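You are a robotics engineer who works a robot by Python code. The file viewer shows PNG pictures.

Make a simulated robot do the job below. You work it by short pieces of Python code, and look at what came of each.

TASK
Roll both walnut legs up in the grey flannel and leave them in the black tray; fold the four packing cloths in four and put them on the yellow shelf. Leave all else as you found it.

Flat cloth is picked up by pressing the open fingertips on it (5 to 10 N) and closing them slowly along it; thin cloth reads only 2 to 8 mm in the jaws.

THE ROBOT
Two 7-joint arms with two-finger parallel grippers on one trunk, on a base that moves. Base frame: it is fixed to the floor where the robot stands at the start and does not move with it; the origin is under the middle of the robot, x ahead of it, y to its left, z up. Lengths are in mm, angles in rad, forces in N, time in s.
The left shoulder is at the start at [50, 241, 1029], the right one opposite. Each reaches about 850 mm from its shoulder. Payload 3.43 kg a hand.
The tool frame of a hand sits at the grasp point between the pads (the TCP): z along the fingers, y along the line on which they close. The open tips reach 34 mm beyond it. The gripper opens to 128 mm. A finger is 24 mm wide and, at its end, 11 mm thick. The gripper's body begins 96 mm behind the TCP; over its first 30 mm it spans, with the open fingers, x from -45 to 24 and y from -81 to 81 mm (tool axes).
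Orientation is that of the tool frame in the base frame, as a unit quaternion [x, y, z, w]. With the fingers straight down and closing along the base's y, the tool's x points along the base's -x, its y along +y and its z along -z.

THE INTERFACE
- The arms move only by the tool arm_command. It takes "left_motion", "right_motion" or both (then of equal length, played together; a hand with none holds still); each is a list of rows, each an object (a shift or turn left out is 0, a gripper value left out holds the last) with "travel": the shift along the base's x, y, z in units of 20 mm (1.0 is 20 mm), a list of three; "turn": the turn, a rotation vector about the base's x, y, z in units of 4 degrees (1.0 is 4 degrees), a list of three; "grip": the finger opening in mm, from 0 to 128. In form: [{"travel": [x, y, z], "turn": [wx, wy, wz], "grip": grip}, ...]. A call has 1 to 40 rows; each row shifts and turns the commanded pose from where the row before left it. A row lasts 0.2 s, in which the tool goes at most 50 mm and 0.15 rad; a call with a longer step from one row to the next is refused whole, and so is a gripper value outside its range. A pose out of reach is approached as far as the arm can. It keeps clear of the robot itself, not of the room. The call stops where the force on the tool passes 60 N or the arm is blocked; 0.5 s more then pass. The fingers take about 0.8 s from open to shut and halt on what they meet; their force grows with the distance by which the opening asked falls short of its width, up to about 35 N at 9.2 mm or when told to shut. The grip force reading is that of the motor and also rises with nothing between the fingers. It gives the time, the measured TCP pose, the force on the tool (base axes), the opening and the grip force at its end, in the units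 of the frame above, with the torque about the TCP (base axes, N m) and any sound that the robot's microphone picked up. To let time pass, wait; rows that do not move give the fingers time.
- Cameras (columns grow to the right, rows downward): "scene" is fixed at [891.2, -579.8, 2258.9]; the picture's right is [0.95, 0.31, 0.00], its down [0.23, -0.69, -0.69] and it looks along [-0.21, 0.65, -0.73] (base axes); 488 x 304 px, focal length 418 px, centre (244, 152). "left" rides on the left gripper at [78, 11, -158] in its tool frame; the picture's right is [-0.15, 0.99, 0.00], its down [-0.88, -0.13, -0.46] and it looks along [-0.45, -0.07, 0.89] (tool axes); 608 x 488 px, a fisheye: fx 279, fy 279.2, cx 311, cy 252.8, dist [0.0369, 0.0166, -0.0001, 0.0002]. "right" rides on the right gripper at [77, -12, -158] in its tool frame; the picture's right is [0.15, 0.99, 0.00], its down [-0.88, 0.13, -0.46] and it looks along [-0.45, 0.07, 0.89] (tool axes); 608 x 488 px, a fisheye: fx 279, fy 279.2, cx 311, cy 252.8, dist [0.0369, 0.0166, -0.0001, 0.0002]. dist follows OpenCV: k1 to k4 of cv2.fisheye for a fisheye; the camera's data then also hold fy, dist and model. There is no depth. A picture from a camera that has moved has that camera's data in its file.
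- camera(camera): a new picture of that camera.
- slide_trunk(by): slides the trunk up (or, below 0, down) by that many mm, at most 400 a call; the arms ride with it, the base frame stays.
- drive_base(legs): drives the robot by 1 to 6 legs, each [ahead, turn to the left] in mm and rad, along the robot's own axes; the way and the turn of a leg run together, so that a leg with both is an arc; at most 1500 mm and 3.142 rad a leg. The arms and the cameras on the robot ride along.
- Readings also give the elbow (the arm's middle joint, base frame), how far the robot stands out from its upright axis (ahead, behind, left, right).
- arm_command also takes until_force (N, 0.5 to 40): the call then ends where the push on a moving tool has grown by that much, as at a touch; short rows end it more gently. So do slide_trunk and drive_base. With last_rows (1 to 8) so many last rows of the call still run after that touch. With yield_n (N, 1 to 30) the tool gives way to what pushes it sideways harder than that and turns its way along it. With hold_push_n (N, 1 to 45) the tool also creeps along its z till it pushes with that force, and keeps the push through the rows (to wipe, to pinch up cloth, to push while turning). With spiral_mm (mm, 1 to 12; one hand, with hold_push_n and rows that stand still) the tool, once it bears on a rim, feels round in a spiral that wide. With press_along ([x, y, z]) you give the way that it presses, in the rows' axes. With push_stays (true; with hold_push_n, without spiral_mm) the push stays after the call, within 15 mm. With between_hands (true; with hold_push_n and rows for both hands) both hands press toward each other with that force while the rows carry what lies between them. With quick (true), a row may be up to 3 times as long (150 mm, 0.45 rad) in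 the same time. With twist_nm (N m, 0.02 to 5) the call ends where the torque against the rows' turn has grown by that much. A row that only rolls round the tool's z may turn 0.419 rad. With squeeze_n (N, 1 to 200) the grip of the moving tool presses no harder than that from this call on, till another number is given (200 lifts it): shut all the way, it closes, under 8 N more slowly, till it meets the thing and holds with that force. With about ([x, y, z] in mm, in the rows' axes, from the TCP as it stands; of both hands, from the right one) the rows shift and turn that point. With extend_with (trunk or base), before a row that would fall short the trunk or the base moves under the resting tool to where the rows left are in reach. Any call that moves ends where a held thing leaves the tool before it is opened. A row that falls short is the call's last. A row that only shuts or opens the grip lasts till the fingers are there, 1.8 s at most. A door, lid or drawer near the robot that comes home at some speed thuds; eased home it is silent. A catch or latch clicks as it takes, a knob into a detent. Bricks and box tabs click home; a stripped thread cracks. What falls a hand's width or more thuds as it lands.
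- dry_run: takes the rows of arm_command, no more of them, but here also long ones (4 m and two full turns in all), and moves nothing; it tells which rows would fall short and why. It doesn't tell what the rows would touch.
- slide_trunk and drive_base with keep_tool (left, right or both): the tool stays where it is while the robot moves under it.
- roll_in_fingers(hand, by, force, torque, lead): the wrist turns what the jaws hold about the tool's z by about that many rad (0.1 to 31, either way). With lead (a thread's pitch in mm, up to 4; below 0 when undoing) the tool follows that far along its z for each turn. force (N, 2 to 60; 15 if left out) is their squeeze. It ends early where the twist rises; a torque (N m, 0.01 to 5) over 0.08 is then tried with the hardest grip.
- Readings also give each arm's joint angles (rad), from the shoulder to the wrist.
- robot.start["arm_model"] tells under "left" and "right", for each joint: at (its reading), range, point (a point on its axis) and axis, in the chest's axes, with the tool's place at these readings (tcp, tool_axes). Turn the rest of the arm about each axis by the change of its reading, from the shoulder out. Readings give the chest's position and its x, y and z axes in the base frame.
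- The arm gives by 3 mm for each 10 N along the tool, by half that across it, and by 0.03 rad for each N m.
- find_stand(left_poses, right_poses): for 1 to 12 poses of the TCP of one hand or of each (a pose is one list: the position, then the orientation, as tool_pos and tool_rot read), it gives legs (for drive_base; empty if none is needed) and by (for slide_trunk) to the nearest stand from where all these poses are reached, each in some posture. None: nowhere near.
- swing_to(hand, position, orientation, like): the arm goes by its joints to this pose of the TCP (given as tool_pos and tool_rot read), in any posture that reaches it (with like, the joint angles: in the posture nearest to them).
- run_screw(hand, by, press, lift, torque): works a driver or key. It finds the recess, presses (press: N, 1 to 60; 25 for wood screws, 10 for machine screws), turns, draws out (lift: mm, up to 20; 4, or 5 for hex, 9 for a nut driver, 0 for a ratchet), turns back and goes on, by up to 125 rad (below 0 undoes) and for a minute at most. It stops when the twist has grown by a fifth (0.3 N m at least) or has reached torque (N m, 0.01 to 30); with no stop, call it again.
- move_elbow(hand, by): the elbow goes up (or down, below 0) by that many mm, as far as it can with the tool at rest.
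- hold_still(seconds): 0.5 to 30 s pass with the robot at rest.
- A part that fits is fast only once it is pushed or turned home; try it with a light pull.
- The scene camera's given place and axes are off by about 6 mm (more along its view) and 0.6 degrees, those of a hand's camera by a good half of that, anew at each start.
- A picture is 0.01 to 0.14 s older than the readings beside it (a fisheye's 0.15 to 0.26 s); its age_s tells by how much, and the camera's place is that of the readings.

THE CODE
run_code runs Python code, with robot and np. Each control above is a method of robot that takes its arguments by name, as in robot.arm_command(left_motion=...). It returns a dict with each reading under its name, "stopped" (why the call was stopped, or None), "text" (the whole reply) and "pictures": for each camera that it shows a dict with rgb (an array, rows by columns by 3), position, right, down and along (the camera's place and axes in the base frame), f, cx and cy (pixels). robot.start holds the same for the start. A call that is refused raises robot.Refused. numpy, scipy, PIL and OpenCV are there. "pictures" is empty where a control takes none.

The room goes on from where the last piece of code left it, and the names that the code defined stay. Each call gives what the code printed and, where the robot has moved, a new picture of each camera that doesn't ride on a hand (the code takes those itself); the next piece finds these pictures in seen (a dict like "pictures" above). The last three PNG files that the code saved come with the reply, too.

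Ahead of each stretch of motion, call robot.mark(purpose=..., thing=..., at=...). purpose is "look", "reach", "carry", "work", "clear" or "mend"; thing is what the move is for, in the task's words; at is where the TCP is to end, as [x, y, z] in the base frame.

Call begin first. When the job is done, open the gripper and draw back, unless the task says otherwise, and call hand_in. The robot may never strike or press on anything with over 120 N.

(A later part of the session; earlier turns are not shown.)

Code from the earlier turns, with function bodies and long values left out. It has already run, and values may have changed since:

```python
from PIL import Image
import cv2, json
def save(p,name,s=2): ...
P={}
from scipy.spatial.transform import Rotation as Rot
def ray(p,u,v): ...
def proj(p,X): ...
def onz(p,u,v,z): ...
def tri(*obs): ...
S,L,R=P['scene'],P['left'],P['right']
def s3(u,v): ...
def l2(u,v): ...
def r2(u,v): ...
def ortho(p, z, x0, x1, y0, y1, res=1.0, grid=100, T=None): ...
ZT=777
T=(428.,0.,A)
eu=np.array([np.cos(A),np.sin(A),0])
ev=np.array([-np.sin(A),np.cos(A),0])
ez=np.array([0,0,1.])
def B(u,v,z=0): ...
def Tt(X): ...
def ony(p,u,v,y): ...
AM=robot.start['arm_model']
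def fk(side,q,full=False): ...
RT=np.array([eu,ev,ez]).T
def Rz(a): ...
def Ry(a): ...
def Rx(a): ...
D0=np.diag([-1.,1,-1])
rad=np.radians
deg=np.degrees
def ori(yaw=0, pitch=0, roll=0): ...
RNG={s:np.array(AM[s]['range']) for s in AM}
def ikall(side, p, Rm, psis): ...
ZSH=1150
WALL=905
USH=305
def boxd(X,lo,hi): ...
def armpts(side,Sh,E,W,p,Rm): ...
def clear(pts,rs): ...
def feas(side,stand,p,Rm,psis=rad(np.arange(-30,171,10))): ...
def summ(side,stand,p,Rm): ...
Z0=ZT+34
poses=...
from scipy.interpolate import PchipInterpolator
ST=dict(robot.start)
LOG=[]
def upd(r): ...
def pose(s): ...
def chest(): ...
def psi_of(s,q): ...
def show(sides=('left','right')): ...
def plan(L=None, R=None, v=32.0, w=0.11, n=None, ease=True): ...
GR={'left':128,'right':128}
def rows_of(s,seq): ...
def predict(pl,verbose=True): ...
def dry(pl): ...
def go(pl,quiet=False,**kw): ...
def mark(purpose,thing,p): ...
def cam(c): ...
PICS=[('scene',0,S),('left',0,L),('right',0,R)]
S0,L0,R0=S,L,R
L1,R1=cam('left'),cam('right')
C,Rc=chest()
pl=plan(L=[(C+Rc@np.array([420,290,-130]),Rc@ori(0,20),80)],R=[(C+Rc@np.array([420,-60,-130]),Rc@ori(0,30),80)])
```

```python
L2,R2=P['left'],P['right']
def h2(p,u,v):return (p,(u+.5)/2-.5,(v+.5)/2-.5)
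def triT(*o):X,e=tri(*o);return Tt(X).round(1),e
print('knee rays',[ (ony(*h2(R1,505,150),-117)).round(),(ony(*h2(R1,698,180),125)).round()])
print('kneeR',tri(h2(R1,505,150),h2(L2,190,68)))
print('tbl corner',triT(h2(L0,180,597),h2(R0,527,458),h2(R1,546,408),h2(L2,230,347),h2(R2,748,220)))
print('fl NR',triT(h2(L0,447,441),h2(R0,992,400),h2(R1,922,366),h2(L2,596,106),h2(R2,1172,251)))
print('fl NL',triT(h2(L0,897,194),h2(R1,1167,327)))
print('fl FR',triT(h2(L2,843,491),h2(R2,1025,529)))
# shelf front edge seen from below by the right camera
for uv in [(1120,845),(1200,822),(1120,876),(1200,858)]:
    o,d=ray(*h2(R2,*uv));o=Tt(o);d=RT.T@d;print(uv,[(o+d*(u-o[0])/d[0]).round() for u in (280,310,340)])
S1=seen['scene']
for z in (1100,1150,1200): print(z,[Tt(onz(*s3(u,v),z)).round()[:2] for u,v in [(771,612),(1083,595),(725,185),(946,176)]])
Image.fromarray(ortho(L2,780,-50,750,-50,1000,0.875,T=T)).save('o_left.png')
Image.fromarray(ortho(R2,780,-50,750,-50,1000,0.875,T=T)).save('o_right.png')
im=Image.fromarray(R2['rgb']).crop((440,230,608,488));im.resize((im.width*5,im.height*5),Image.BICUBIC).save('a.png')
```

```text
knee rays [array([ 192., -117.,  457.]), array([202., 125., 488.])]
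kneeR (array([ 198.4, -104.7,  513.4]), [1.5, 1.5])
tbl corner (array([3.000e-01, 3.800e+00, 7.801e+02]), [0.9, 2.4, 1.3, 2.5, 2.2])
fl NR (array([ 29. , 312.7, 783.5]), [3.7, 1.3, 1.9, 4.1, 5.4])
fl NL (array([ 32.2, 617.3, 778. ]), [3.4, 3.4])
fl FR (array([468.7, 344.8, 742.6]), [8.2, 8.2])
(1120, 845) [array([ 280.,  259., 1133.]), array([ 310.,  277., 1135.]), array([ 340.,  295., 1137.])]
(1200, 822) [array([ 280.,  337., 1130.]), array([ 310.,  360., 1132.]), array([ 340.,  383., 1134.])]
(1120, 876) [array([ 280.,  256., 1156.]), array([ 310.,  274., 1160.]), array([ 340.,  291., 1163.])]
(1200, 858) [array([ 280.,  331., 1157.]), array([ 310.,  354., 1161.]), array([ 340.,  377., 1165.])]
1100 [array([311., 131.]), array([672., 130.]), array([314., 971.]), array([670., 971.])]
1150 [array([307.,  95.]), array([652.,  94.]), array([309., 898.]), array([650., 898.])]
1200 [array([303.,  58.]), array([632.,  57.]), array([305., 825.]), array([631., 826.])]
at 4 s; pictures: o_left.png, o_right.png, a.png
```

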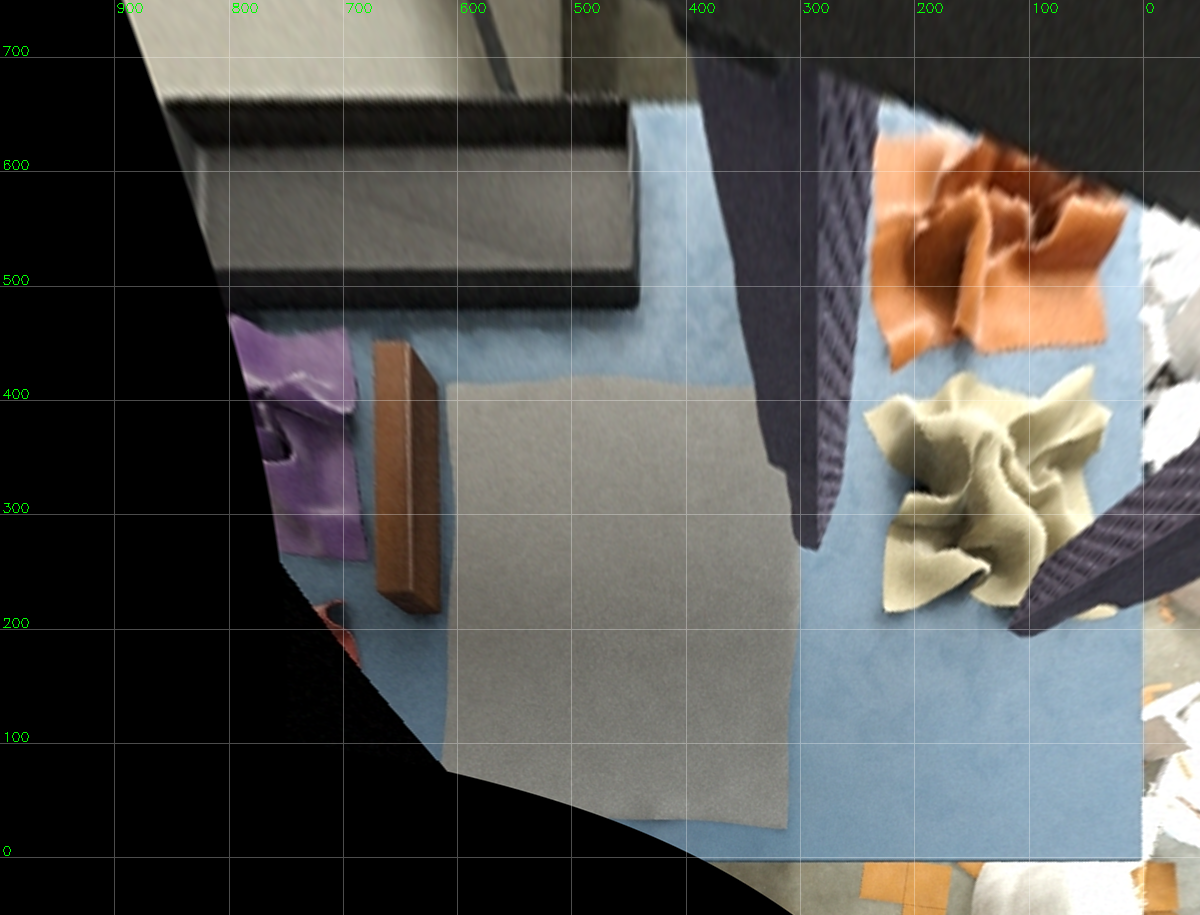

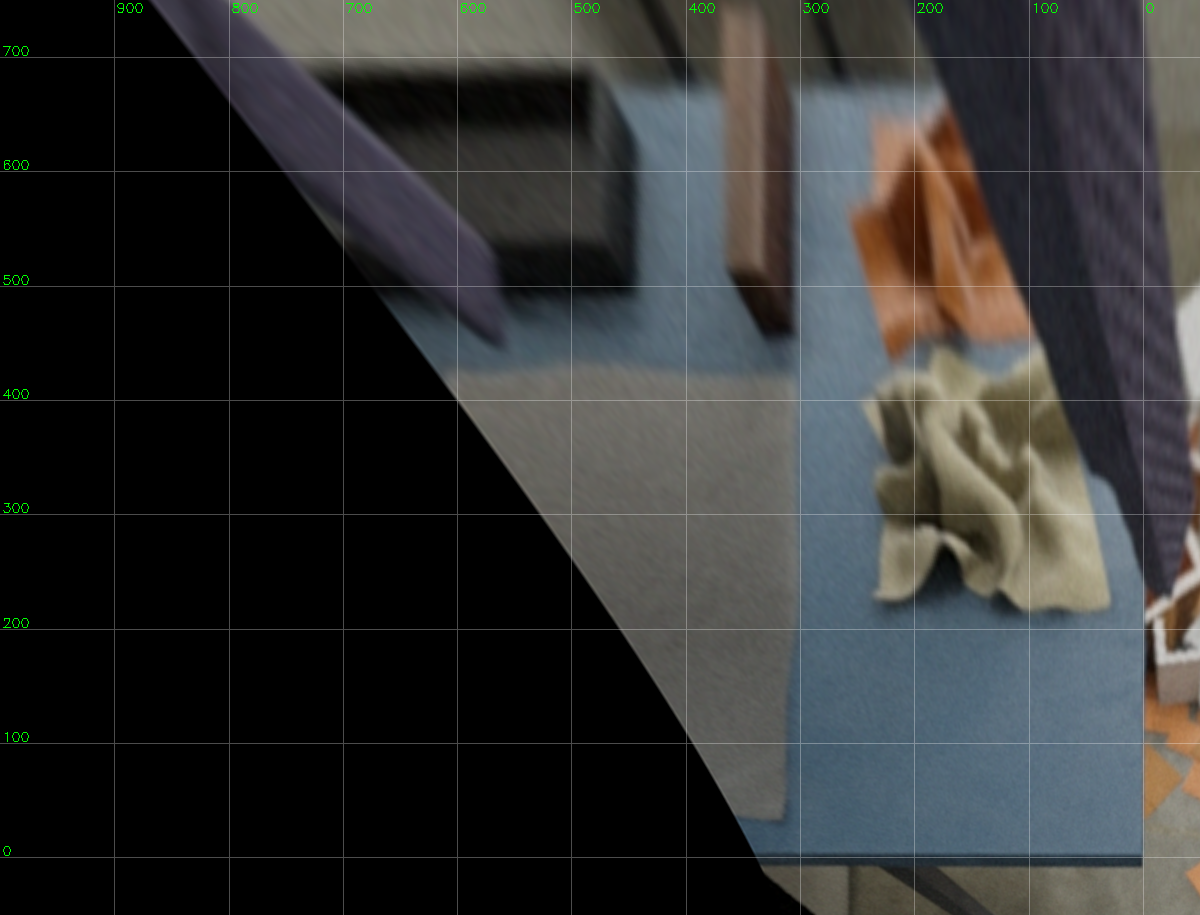

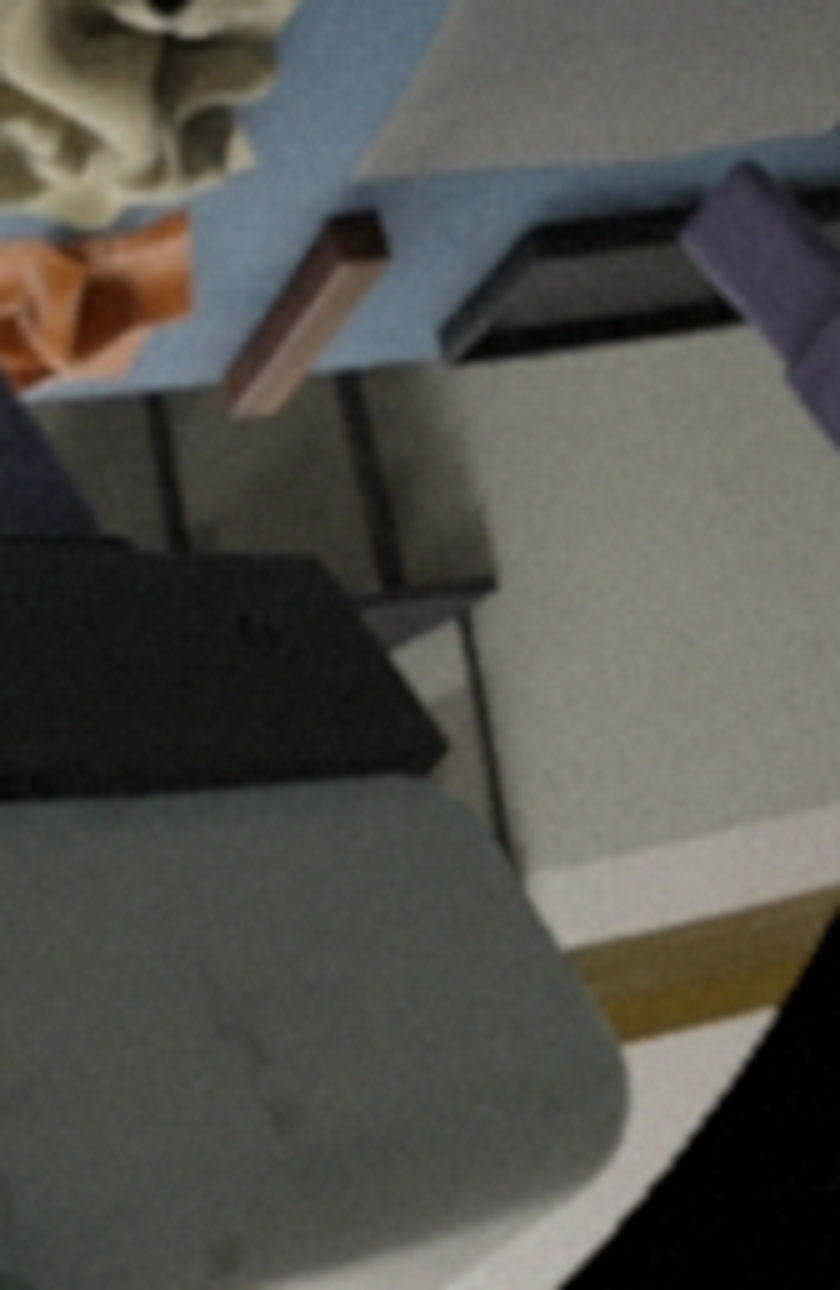

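```python
import copy
ZT=780;ZSH=1157;Z0=ZT+34
def virt(stand=None):
    # context: pretend the robot is at another stand / has run a plan
    global ST,GR
    if stand is not None:
        u,v,h,z=stand;ST['chest position']=B(u,v,z).tolist();ST['chest axes']=(RT@Rz(rad(h))).T.tolist()
    C,Rc=chest()
    for s in('left','right'):
        p,Rm=fk(s,np.array(ST[s+'_joint angles']));ST[s+'_tool_pos']=B(*(C+Rc@p)).tolist();ST[s+'_tool_rot']=Rot.from_matrix(RT@Rc@Rm).as_quat().tolist()
def predict(pl,verbose=True,apply=False,tag=''):
    C,Rc=chest();res={};qs={};txt=''
    N=len(next(iter(pl.values())))
    for s in('left','right'):
        q=np.array(ST[s+'_joint angles']);mn={};ps=[];tr=[];mgm=9;err=0;jm=0;Dm=0
        for pp,RR,g in pl.get(s,[(*pose(s),0)]):
            pt=Rc.T@(pp-C);Rt=Rc.T@RR
            for it in range(12):
                p,Rm,pts,ax=fk(s,q,True);e=np.r_[(pt-p)/1000,Rot.from_matrix(Rt@Rm.T).as_rotvec()*.3]
                if np.abs(e).max()<2e-4:break
                J=np.vstack([np.cross(ax,(p-pts)/1000).T,ax.T*.3]);dq=J.T@np.linalg.solve(J@J.T+1e-4*np.eye(6),e)
                lock=((q+dq<RNG[s][:,0]+.02)|(q+dq>RNG[s][:,1]-.02))
                if lock.any():J[:,lock]=0;dq=J.T@np.linalg.solve(J@J.T+1e-4*np.eye(6),e)
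                q=np.clip(q+dq*min(1,.3/max(np.abs(dq).max(),1e-9)),RNG[s][:,0],RNG[s][:,1])
            p,Rm,pts,ax=fk(s,q,True);err=max(err,np.linalg.norm(p-pt));Dm=max(Dm,np.linalg.norm(pt-236*Rt[:,2]-pts[1]))
            a,rs=armpts(s,C+Rc@pts[1],C+Rc@pts[3],C+Rc@pts[5],pp,RR);c=clear(a,rs);tr.append((a,rs))
            c['torso']=(boxd(((a-C)@Rc)[2:],[-120,-110,-330],[115,110,60])-50-rs[2:]).min()
            for k in c:mn[k]=min(mn.get(k,1e9),round(c[k]))
            m=np.minimum(q-RNG[s][:,0],RNG[s][:,1]-q)
            if m.min()<mgm:mgm=m.min();jm=m.argmin()+1
            ps.append(round(psi_of(s,q)))
        res[s]=tr if s in pl else tr*N;qs[s]=q
        if s in pl:txt+=f" {s[0].upper()} w{mn['wall']} s{mn['shelf']} t{mn['table']} b{mn['torso']} j{jm}:{mgm:.2f} e{err:.0f} D{Dm:.0f} psi{ps[-1]} |"
    d=min((np.linalg.norm(a[0][:,None]-b[0][None],axis=-1)-a[1][:,None]-b[1][None]).min() for a,b in zip(res['left'],res['right']))
    if verbose:print(f' {tag:8s} n{N}'+txt+f' gap{d:.0f}')
    if apply:
        for s in qs:ST[s+'_joint angles']=qs[s].tolist()
        virt()
class Sim:
    def __enter__(s):s.a=copy.deepcopy({k:v for k,v in ST.items() if k!='pictures'});s.g=dict(GR)
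    def __exit__(s,*a):ST.clear();ST.update(s.a);GR.update(s.g)
def sim(tag,**k):predict(plan(**k),apply=True,tag=tag)
for st in [(-215,330,0,1129),(-215,370,0,1129)]:
  with Sim():
    print(st);virt(st)
    sim('leg1',L=[((290,631,890),ori(0,20)),((313,631,818),ori(0,20))])
    sim('putA',L=[((305,560,870),ori(-45,20)),((296,461,850),ori(-90,20)),((296,461,818),ori(-90,20))])
    sim('far',L=[((330,520,860),ori(-70,20)),((405,590,Z0),ori(-75,15))],R=[((330,320,880),ori(50,20)),((405,335,Z0),ori(75,20))])
    sim('flap',L=[((330,590,Z0+80),ori(-75,15)),((275,590,Z0+15),ori(-75,15))],R=[((330,335,Z0+80),ori(75,20)),((275,335,Z0+15),ori(75,20))])
    sim('leg2',L=[((200,600,900),ori(-75,15)),((150,620,900),ori(-80,10))],R=[((450,320,870),ori(0,40)),((520,320,808),ori(0,42))])
    sim('putB',R=[((420,340,870),ori(30,42)),((250,441,850),ori(90,42)),((250,441,810),ori(90,42))])
    sim('near',L=[((60,590,880),ori(-90,0)),((40,590,Z0),ori(-90,0))],R=[((120,335,880),ori(90,10)),((40,335,Z0),ori(90,0))])
```

```text
(-215, 330, 0, 1129)
 leg1     n9 L w40 s44 t112 b133 j2:0.09 e0 D412 psi138 | gap174
 putA     n17 L w66 s4 t112 b123 j2:0.00 e33 D470 psi131 | gap158
 far      n14 L w115 s-3 t110 b123 j2:0.00 e54 D566 psi140 | R w536 s-33 t108 b78 j3:0.01 e203 D582 psi143 | gap121
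 flap     n11 L w103 s-42 t125 b122 j2:0.00 e0 D500 psi143 | R w547 s-48 t123 b83 j3:0.06 e128 D503 psi127 | gap202
 leg2     n15 L w77 s17 t130 b128 j2:0.04 e0 D436 psi143 | R w495 s24 t66 b35 j7:0.16 e0 D594 psi126 | gap206
 putB     n18 R w492 s31 t68 b43 j3:0.04 e46 D581 psi145 | gap196
 near     n11 L w82 s119 t111 b79 j2:0.01 e10 D311 psi148 | R w505 s73 t88 b-2 j5:0.00 e33 D464 psi174 | gap159
(-215, 370, 0, 1129)
 leg1     n9 L w4 s44 t112 b125 j2:0.02 e0 D408 psi137 | gap164
 putA     n17 L w48 s7 t112 b125 j1:0.02 e54 D475 psi127 | gap130
 far      n14 L w71 s-6 t110 b125 j1:0.02 e61 D562 psi134 | R w507 s-21 t108 b78 j7:0.10 e175 D572 psi124 | gap121
 flap     n10 L w57 s-42 t125 b125 j2:0.02 e0 D489 psi133 | R w547 s-38 t123 b110 j7:0.04 e116 D490 psi113 | gap202
 leg2     n15 L w11 s17 t130 b131 j2:0.08 e0 D431 psi130 | R w495 s29 t66 b58 j7:0.11 e0 D579 psi109 | gap205
 putB     n18 R w492 s38 t68 b65 j5:0.03 e54 D567 psi142 | gap196
 near     n11 L w14 s119 t111 b46 j2:0.00 e16 D303 psi139 | R w505 s73 t88 b-3 j5:0.00 e60 D450 psi175 | gap159
at 4 s; pictures: none, as the robot has not moved
```

```python
def setpost(s,p,Rm,psi,unflip=True):
    C,Rc=chest();sol=[x for x in ikall(s,Rc.T@(np.array(p,float)-C),Rc.T@Rm,[rad(psi)]) if (x[1][5]<0)==unflip]
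    if not sol:print('no posture',s);return None
    q=max(sol,key=lambda x:x[2])[1];ST[s+'_joint angles']=q.tolist();virt();return q
for st,ps in [((-215,340,0,1129),60),((-215,340,0,1129),80),((-215,380,0,1129),50)]:
  with Sim():
    print(st,ps);virt(st)
    print(setpost('left',(250,631,900),ori(0,20),ps),setpost('right',(250,250,900),ori(30,20),ps))
    sim('leg1',L=[((290,631,860),ori(0,20)),((313,631,818),ori(0,20))])
    sim('putA',L=[((305,560,860),ori(-45,20)),((296,461,845),ori(-90,20)),((296,461,818),ori(-90,20))])
    sim('far',L=[((330,520,860),ori(-70,20)),((405,590,Z0),ori(-75,15))],R=[((330,320,860),ori(50,20)),((405,335,Z0),ori(75,20))])
    sim('flap',L=[((330,590,Z0+60),ori(-75,25)),((275,590,Z0+15),ori(-75,15))],R=[((330,335,Z0+60),ori(75,25)),((275,335,Z0+15),ori(75,20))])
    sim('leg2',L=[((200,600,880),ori(-75,15)),((150,620,880),ori(-80,10))],R=[((450,320,860),ori(0,40)),((520,320,808),ori(0,42))])
    sim('putB',R=[((420,340,860),ori(30,42)),((250,441,850),ori(90,42)),((250,441,810),ori(90,42))])
    sim('near',L=[((60,590,860),ori(-90,0)),((40,590,Z0),ori(-90,0))],R=[((120,335,860),ori(90,10)),((40,335,Z0),ori(90,0))])
```

```text
(-215, 340, 0, 1129) 60
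[ 0.73384528  0.93940715 -0.5689747   2.10108729  1.01603123 -1.77396123
  0.771133  ] [ 1.05053022  0.54201592 -0.98899773  2.00328457  1.02605452 -1.73339871
  0.66898646]
 leg1     n5 L w26 s56 t112 b144 j6:0.26 e0 D410 psi59 | gap225
 putA     n17 L w48 s11 t112 b114 j6:0.38 e0 D471 psi57 | gap145
 far      n10 L w97 s-2 t110 b112 j6:0.40 e0 D565 psi57 | R w537 s5 t108 b61 j6:0.30 e0 D579 psi59 | gap121
 flap     n7 L w45 s-9 t125 b118 j6:0.39 e0 D551 psi63 | R w549 s-8 t123 b68 j2:0.52 e0 D565 psi61 | gap203
 leg2     n17 L w-16 s22 t128 b148 j6:0.33 e0 D435 psi73 | R w495 s38 t66 b36 j2:0.30 e0 D590 psi53 | gap193
 putB     n18 R w492 s47 t68 b44 j2:0.36 e0 D578 psi59 | gap192
 near     n10 L w-18 s120 t111 b70 j4:0.05 e13 D308 psi80 | R w506 s79 t86 b0 j6:0.25 e0 D460 psi70 | gap153
(-215, 340, 0, 1129) 80
[ 1.17923112  1.13967235 -1.13908367  2.10108729  1.19222018 -1.49945667
  0.90907123] [ 1.37407956  0.6535823  -1.36874506  2.00328457  1.21236323 -1.4649681
  0.79865896]
 leg1     n5 L w-4 s56 t112 b160 j4:0.46 e0 D410 psi81 | gap225
 putA     n17 L w18 s11 t112 b128 j6:0.61 e0 D471 psi75 | gap145
 far      n10 L w70 s-2 t110 b120 j6:0.60 e0 D565 psi76 | R w537 s5 t108 b67 j2:0.50 e0 D579 psi75 | gap121
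 flap     n7 L w23 s-9 t125 b127 j6:0.58 e0 D551 psi80 | R w549 s-8 t123 b75 j2:0.56 e0 D565 psi79 | gap203
 leg2     n17 L w-27 s22 t128 b159 j4:0.34 e0 D435 psi85 | R w495 s38 t66 b43 j2:0.34 e0 D590 psi74 | gap193
 putB     n18 R w492 s47 t68 b52 j2:0.41 e0 D578 psi77 | gap192
 near     n10 L w-28 s120 t111 b70 j4:0.05 e13 D308 psi89 | R w506 s79 t86 b0 j4:0.35 e0 D461 psi90 | gap153
(-215, 380, 0, 1129) 50
[ 0.70852625  0.73651862 -0.51971068  2.11498041  0.87892463 -1.93165248
  0.78684731] [ 0.86706088  0.55136797 -0.74440834  2.04429954  0.9535953  -1.84972072
  0.50793715]
 leg1     n5 L w28 s56 t104 b127 j6:0.11 e0 D407 psi51 | gap225
 putA     n17 L w42 s11 t106 b99 j6:0.34 e0 D476 psi51 | gap145
 far      n10 L w87 s-2 t110 b102 j6:0.36 e0 D562 psi52 | R w537 s5 t108 b69 j6:0.18 e0 D569 psi50 | gap121
 flap     n7 L w31 s-9 t125 b108 j6:0.34 e0 D548 psi57 | R w549 s-8 t122 b74 j6:0.41 e0 D555 psi52 | gap203
 leg2     n17 L w-29 s22 t128 b135 j6:0.21 e0 D430 psi64 | R w495 s38 t66 b45 j2:0.38 e0 D576 psi42 | gap193
 putB     n18 R w492 s47 t68 b50 j2:0.43 e0 D564 psi50 | gap192
 near     n10 L w-29 s120 t111 b39 j4:0.05 e12 D301 psi71 | R w506 s79 t86 b0 j6:0.09 e0 D446 psi60 | gap149
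at 4 s; pictures: none, as the robot has not moved
```

```python
def swing(s,p,Rm,psi):
    C,Rc=chest();sol=[x for x in ikall(s,Rc.T@(np.array(p,float)-C),Rc.T@Rm,[rad(psi)]) if x[1][5]<0]
    q=max(sol,key=lambda x:x[2])[1];print('like',q.round(2))
    upd(robot.swing_to(hand=s,position=B(*p).tolist(),orientation=Rot.from_matrix(RT@Rm).as_quat().tolist(),like=q.tolist()));show((s,))
C,Rc=chest()
mark('reach','walnut legs',C+Rc@np.array([450,-90,-210]))
swing('right',C+Rc@np.array([450,-90,-210]),Rc@ori(25,28),60)
mark('reach','walnut legs',C+Rc@np.array([460,220,-210]))
swing('left',C+Rc@np.array([460,220,-210]),Rc@ori(0,28),60)
```

```text
like [ 1.01  0.59 -0.97  2.18  0.92 -1.72  0.83]
t 8.6 stopped None chest [-396.  162. 1128.] hd -22.2 out [500.0, 280.0, 560.0, 470.0]
  right [-14.3 -91.9 918.1] z [ 0.47  0.02 -0.88] y [-0.04  1.   -0.  ] w 80.3 gf 0.0 F [ 0.7  0.3 -0.9] elb [-286. -314.  995.] psi 60 q [ 1.    0.59 -0.96  2.18  0.91 -1.73  0.83]
like [ 0.85  0.83 -0.74  2.25  0.88 -1.81  1.  ]
t 11.9 stopped None chest [-396.  162. 1130.] hd -22.2 out [500.0, 280.0, 530.0, 470.0]
  left [112.8 191.4 918.9] z [ 0.44 -0.18 -0.88] y [ 0.38  0.93 -0.  ] w 79.6 gf 0.0 F [1.1 0.3 0.6] elb [-16. 501. 992.] psi 59 q [ 0.83  0.82 -0.73  2.25  0.86 -1.82  1.  ]
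at 12 s; pictures: scene
```

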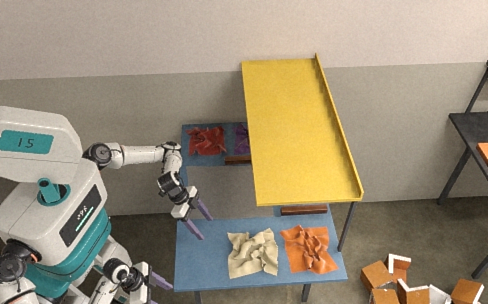

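```python
L3=cam('left');R3=cam('right')
C,Rc=chest();h0=np.arctan2(Rc[1,0],Rc[0,0]);h=rad(50);tgt=np.array([-220,312])-C[:2]
d,Rr=np.linalg.solve(np.array([[np.cos(h),np.sin(h)],[np.sin(h),1-np.cos(h)]]),tgt);print(d,Rr)
mark('reach','walnut legs',(240,532,920))
upd(robot.drive_base(legs=[[0,float(h-h0)],[float(d),0],[float(Rr*h),float(-h)]]));show()
L4=cam('left');R4=cam('right');save(L4,'left.png');save(R4,'right.png')
Image.fromarray(ortho(L4,780,-50,750,-50,1000,0.875,T=T)).save('o_left.png')
```

```text
145.8171420484421 107.51818482071282
t 22.2 stopped stopped in leg 3: the robot was blocked (the scanner: something stands in the base's way); the commanded pose is now the measured one chest [-258.  306. 1130.] hd 22.5 out [500.0, 280.0, 530.0, 470.0]
  left [ 82.7 684.6 919. ] z [ 0.43  0.18 -0.88] y [-0.38  0.92 -0.  ] w 79.6 gf 0.1 F [ 2.8  1.6 -0.1] elb [-225.  814.  992.] psi 59 q [ 0.84  0.82 -0.73  2.25  0.87 -1.82  1.  ]
  right [191.3 394.4 918.7] z [ 0.32  0.34 -0.88] y [-0.73  0.68 -0.  ] w 80.3 gf 0.1 F [-0.6 -0.6 -0.5] elb [155.  46. 996.] psi 60 q [ 1.    0.58 -0.96  2.18  0.91 -1.73  0.83]
  >> ['stops so far: 1', "stopped in leg 3: the robot was blocked (the scanner: something stands in the base's way); the commanded pose is now the measured one"]
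at 22 s; pictures: scene, left.png, right.png, o_left.png
```

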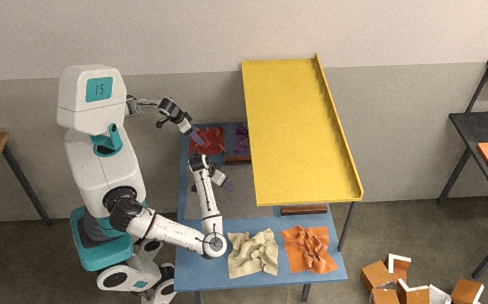

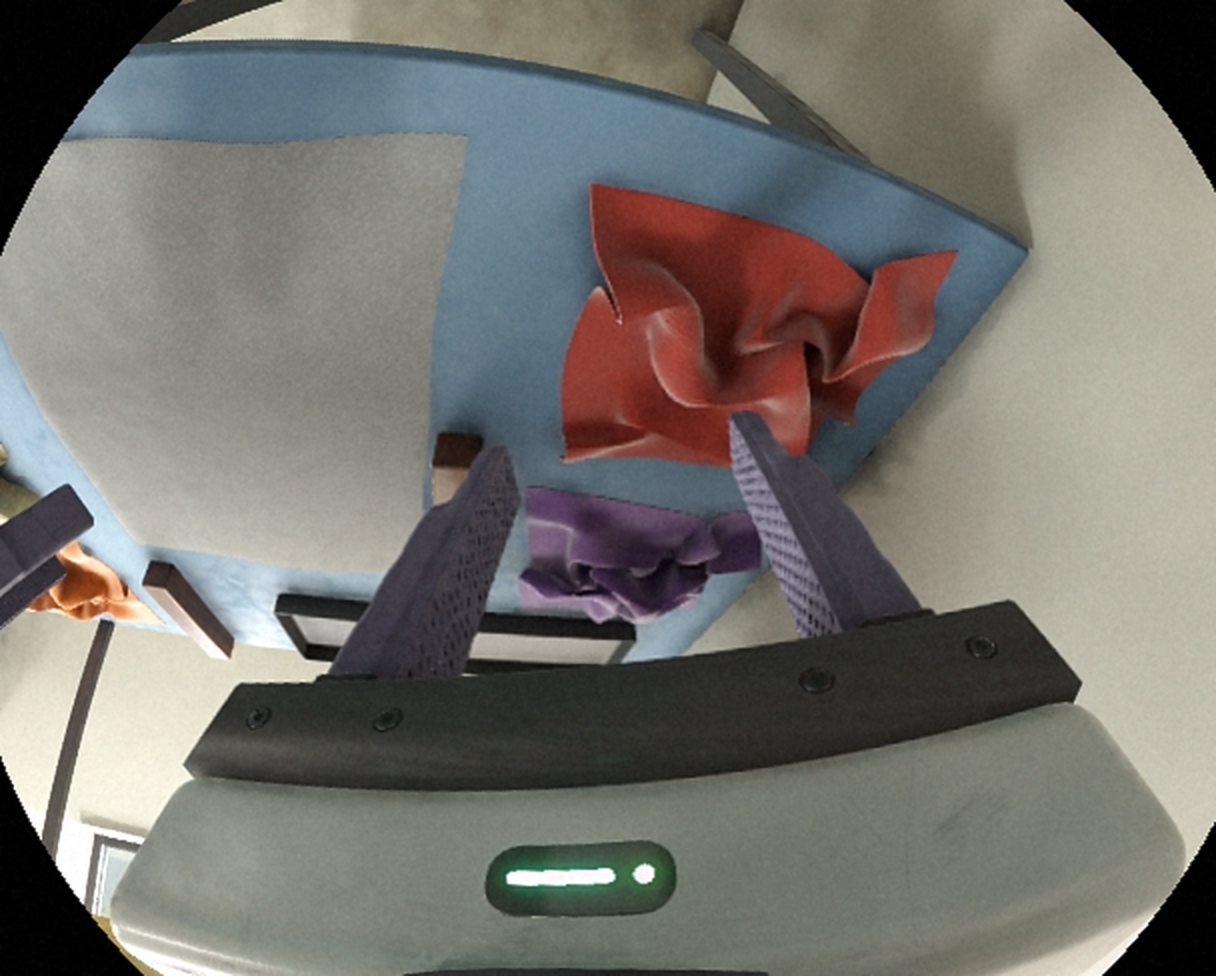

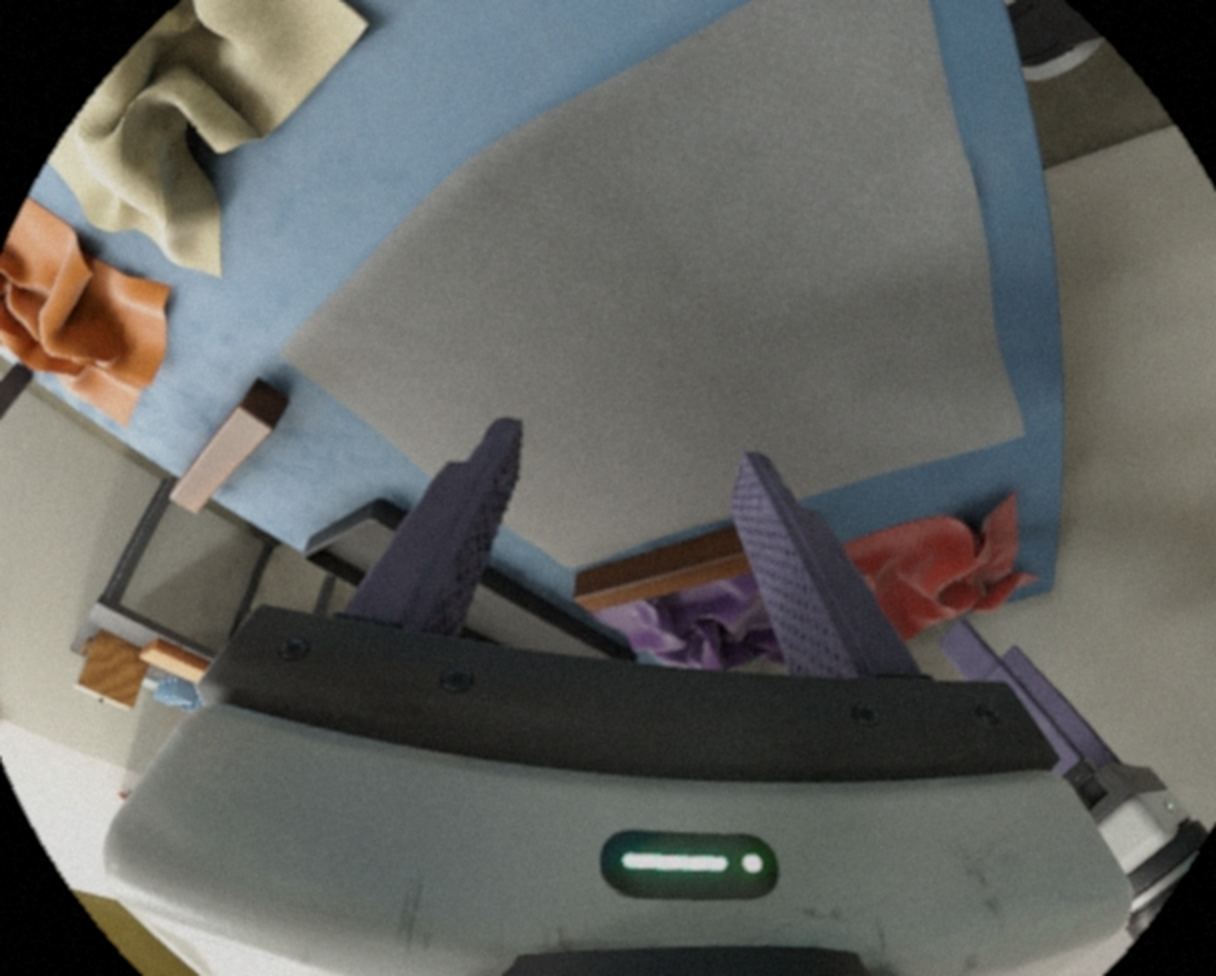

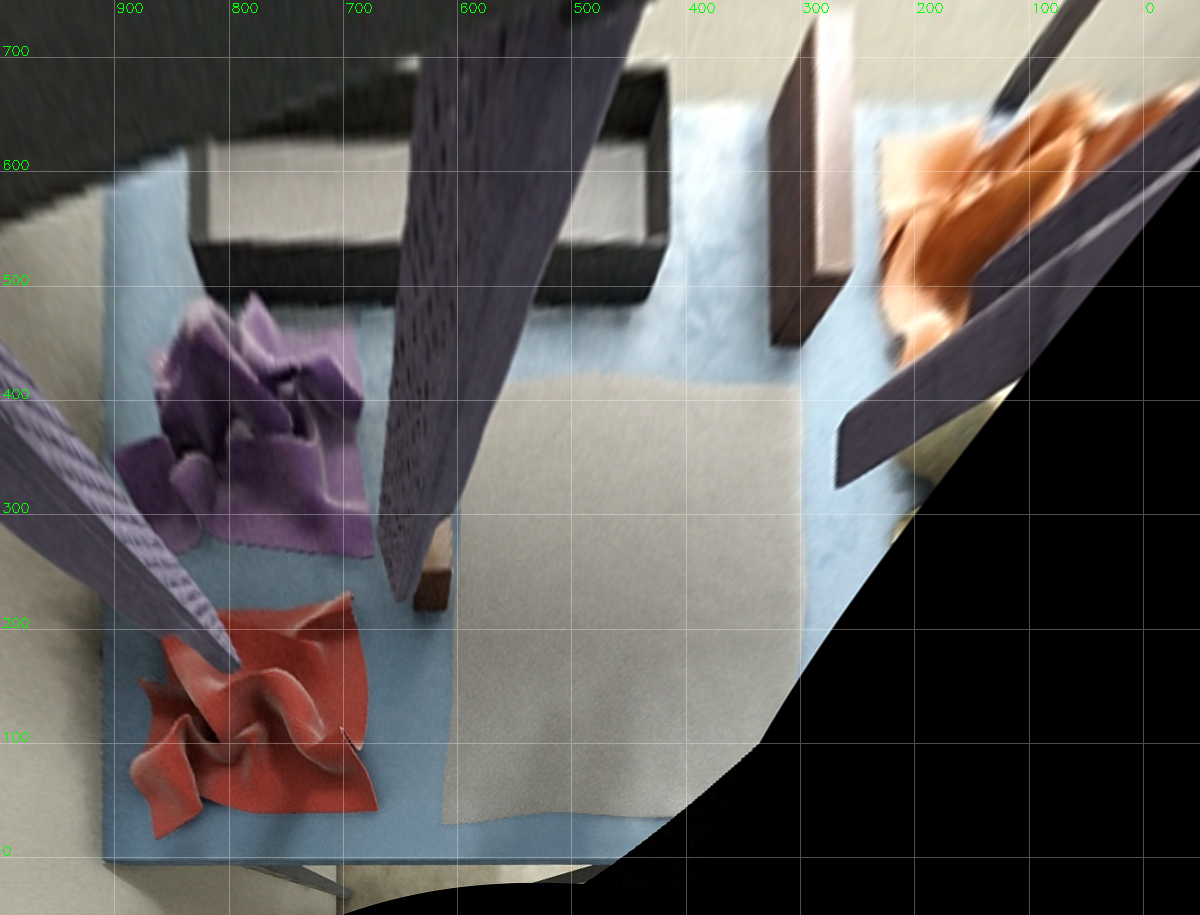

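```python
S4=cam('scene')
im=Image.fromarray(S4['rgb']).crop((40,130,260,304));im.resize((im.width*6,im.height*6),Image.BICUBIC).save('a.png')
print(ST['robot x, y, heading'])
for z in (400,450,500,550): print(z,Tt(onz(*h2(R4,1050,78),z)).round())
for z in (0,):print(Tt(onz(*h2(L4,700,38),0)).round(),Tt(onz(*h2(R0,727,293),0)).round(),Tt(onz(*h2(R2,855,25),0)).round())
```

```text
[69.8, 183.3, 0.778]
400 [-197.  565.  400.]
450 [-173.  542.  450.]
500 [-149.  519.  500.]
550 [-125.  496.  550.]
[ 36. 869.   0.] [ 36. 269.   0.] [ 42. 266.   0.]
at 22 s; pictures: a.png
```

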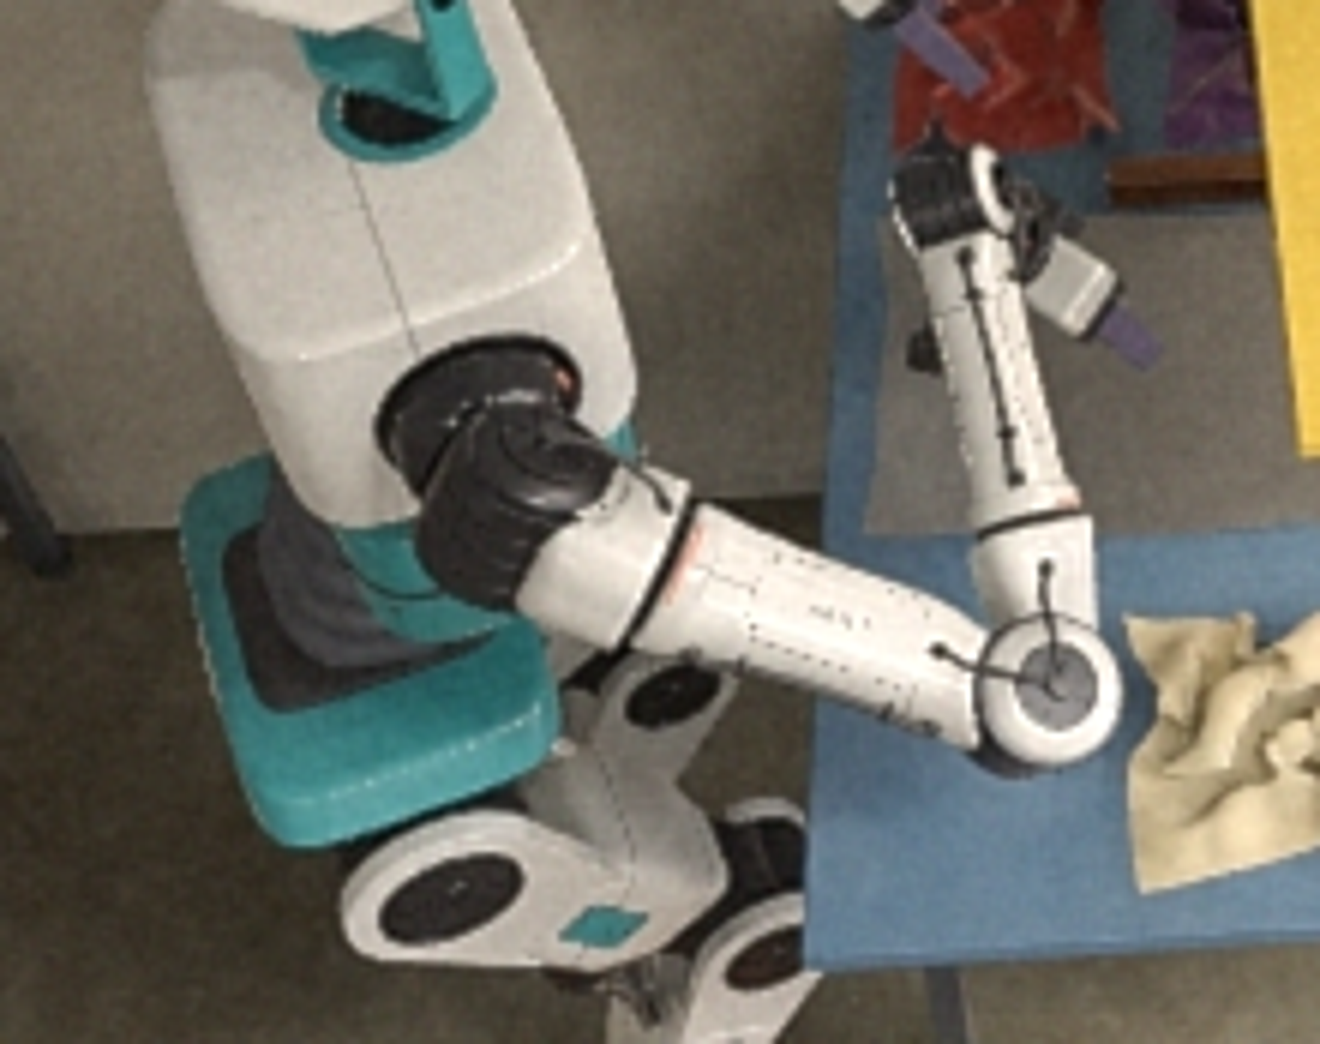

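```python
C,Rc=chest();h0=np.arctan2(Rc[1,0],Rc[0,0])
mark('reach','walnut legs',(232,526,920))
upd(robot.drive_base(legs=[[0,float(-h0)],[30,0]]));show()
L5=cam('left');R5=cam('right')
Image.fromarray(ortho(L5,780,-50,750,-50,1000,0.875,T=T)).save('o_left.png')
Image.fromarray(ortho(R5,780,-50,750,-50,1000,0.875,T=T)).save('o_right.png');save(L5,'left.png')
```

```text
t 25.4 stopped stopped in leg 2: the robot was blocked (the scanner: something stands in the base's way); the commanded pose is now the measured one chest [-258.  306. 1130.] hd 0.2 out [490.0, 280.0, 530.0, 470.0]
  left [200.6 526.7 918.9] z [ 0.47  0.   -0.88] y [-0.01  1.   -0.  ] w 79.6 gf 0.0 F [2.2 2.4 1. ] elb [-35. 764. 992.] psi 59 q [ 0.84  0.81 -0.73  2.25  0.87 -1.82  1.  ]
  right [191.4 217.1 918.8] z [ 0.43  0.2  -0.88] y [-0.42  0.91 -0.  ] w 80.3 gf 0.1 F [-0.1 -0.5 -0.2] elb [ 25. -91. 996.] psi 59 q [ 1.    0.58 -0.96  2.18  0.91 -1.73  0.83]
  >> ['stops so far: 2', "stopped in leg 2: the robot was blocked (the scanner: something stands in the base's way); the commanded pose is now the measured one"]
at 25 s; pictures: scene, o_left.png, o_right.png, left.png
```

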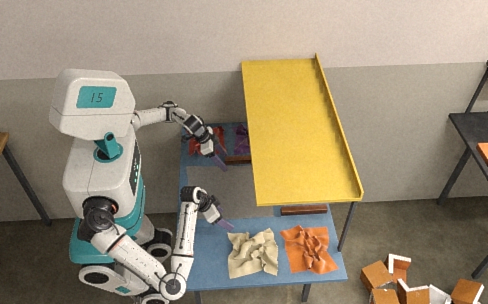

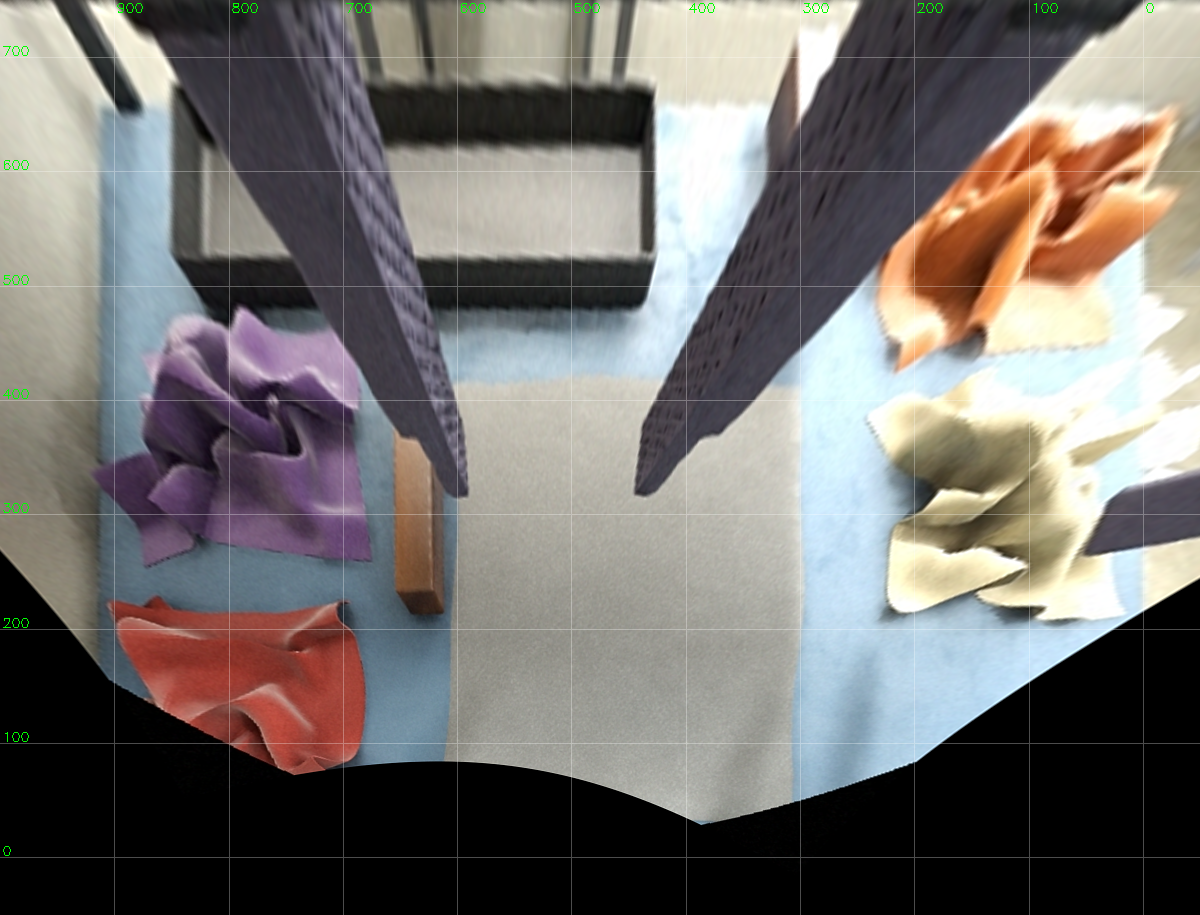

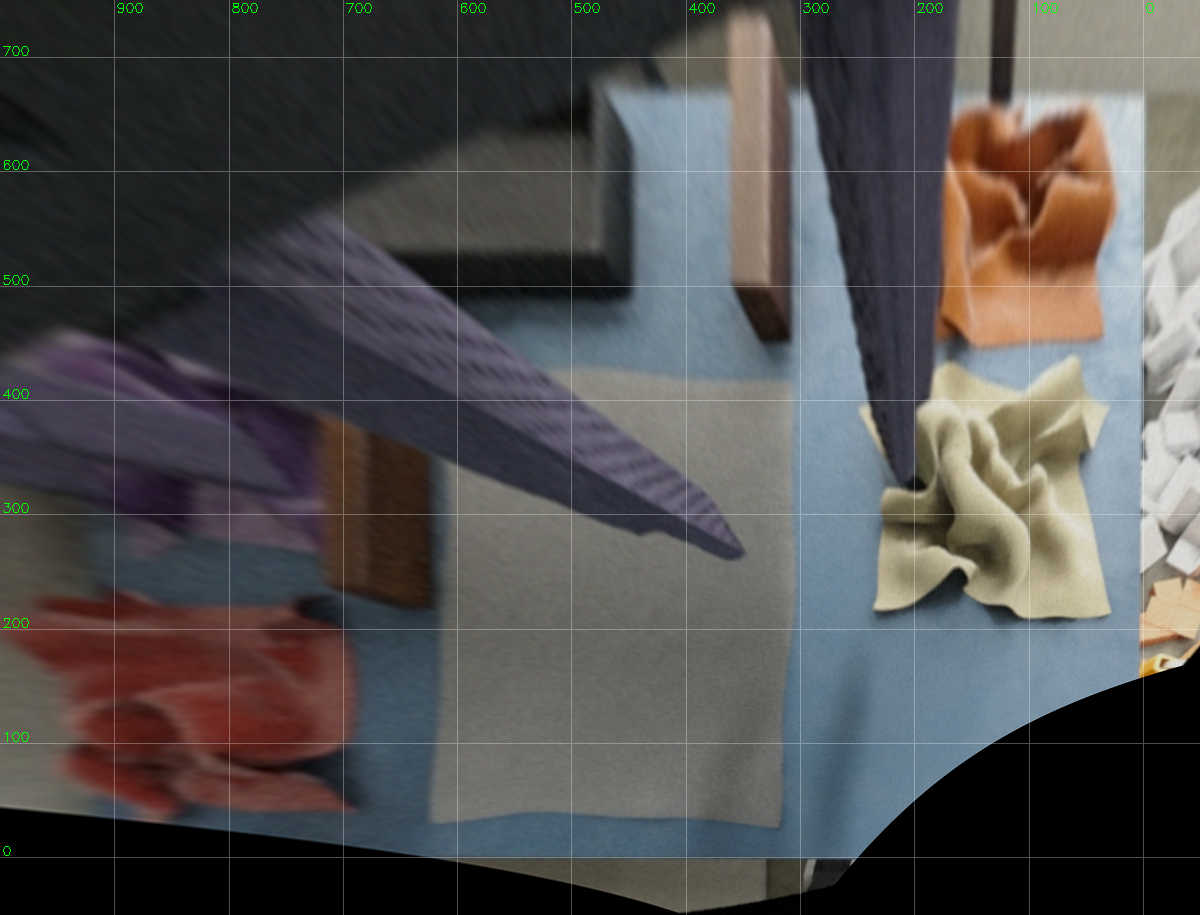

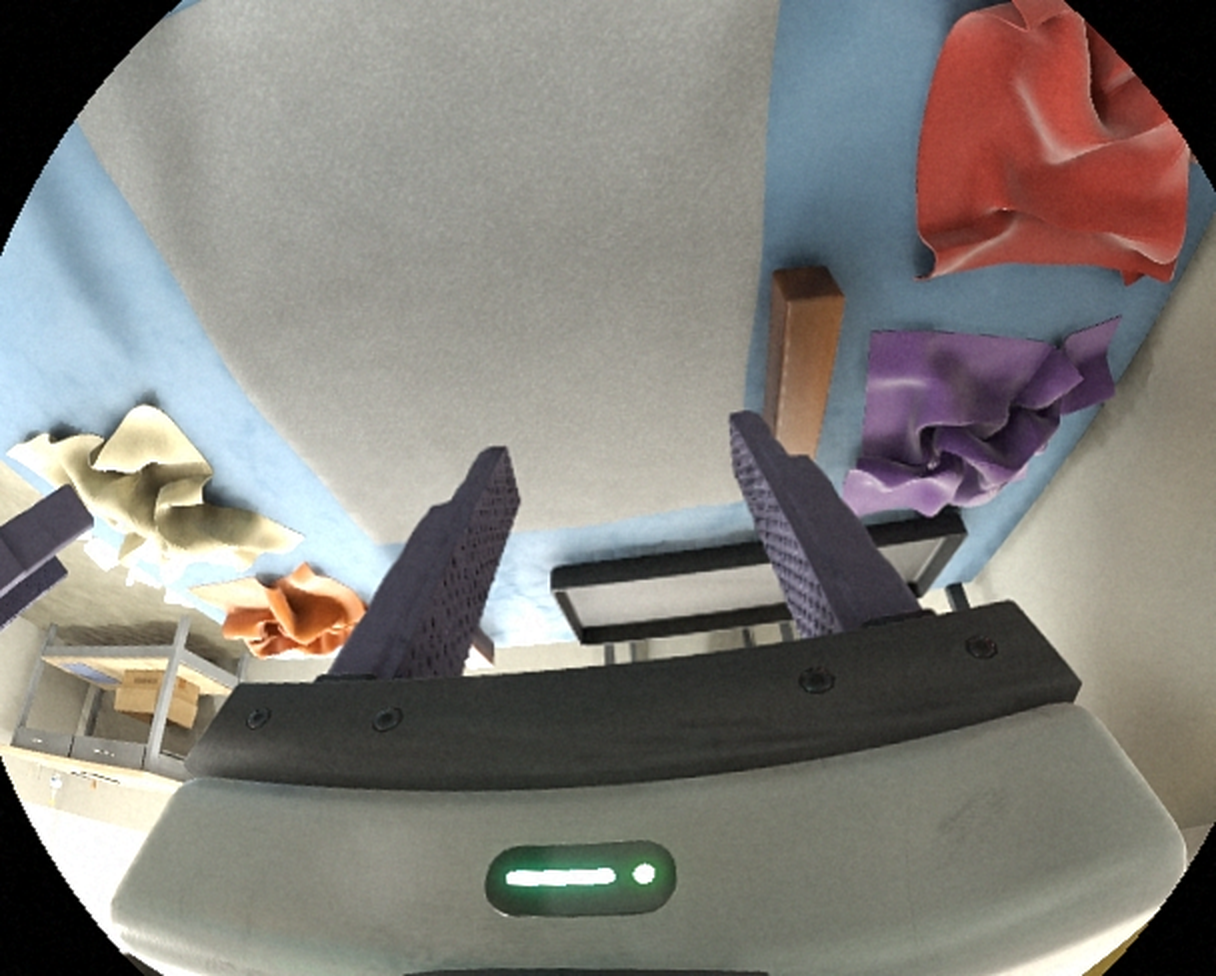

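```python
from scipy.optimize import least_squares
views={'L0':L0,'L1':L1,'L2':L2,'L3':L3,'L4':L4,'L5':L5,'R0':R0,'R1':R1,'R2':R2,'R3':R3,'R4':R4,'R5':R5,'S':S0}
feats={'tNR':(0,2,780),'tNL':(-2,908,780),'fNR':(28,311,782),'fNL':(30,615,782),'fFR':(412,303,782),'fFL':(413,608,782),'red':(41,674,782),'pur':(262,678,782),'ora':(446,33,782),'oraL':(428,217,782),'cre':(211,25,782),'creF':(390,240,782),'c1':(-245,-167,2),'c2':(-228,-47,2),'c3':(-88,60,2)}
tiles=[];HW=24
for fn,(u,v,z) in feats.items():
    row=[]
    for vn,p in views.items():
        hw=HW if z>100 else 72
        row.append(cv2.copyMakeBorder(ortho(p,z,u-hw,u+hw,v-hw,v+hw,hw/48,grid=0,T=T),1,1,1,1,0))
    tiles.append(np.hstack(row))
im=np.vstack(tiles)
for j,vn in enumerate(views):cv2.putText(im,vn,(j*98+3,12),0,.45,(0,255,0),1)
for i,fn in enumerate(feats):cv2.putText(im,fn,(3,i*98+92),0,.45,(0,255,0),1)
Image.fromarray(im).save('a.png');print(im.shape)
```

```text
(1470, 1274, 3)
at 25 s; pictures: a.png
```

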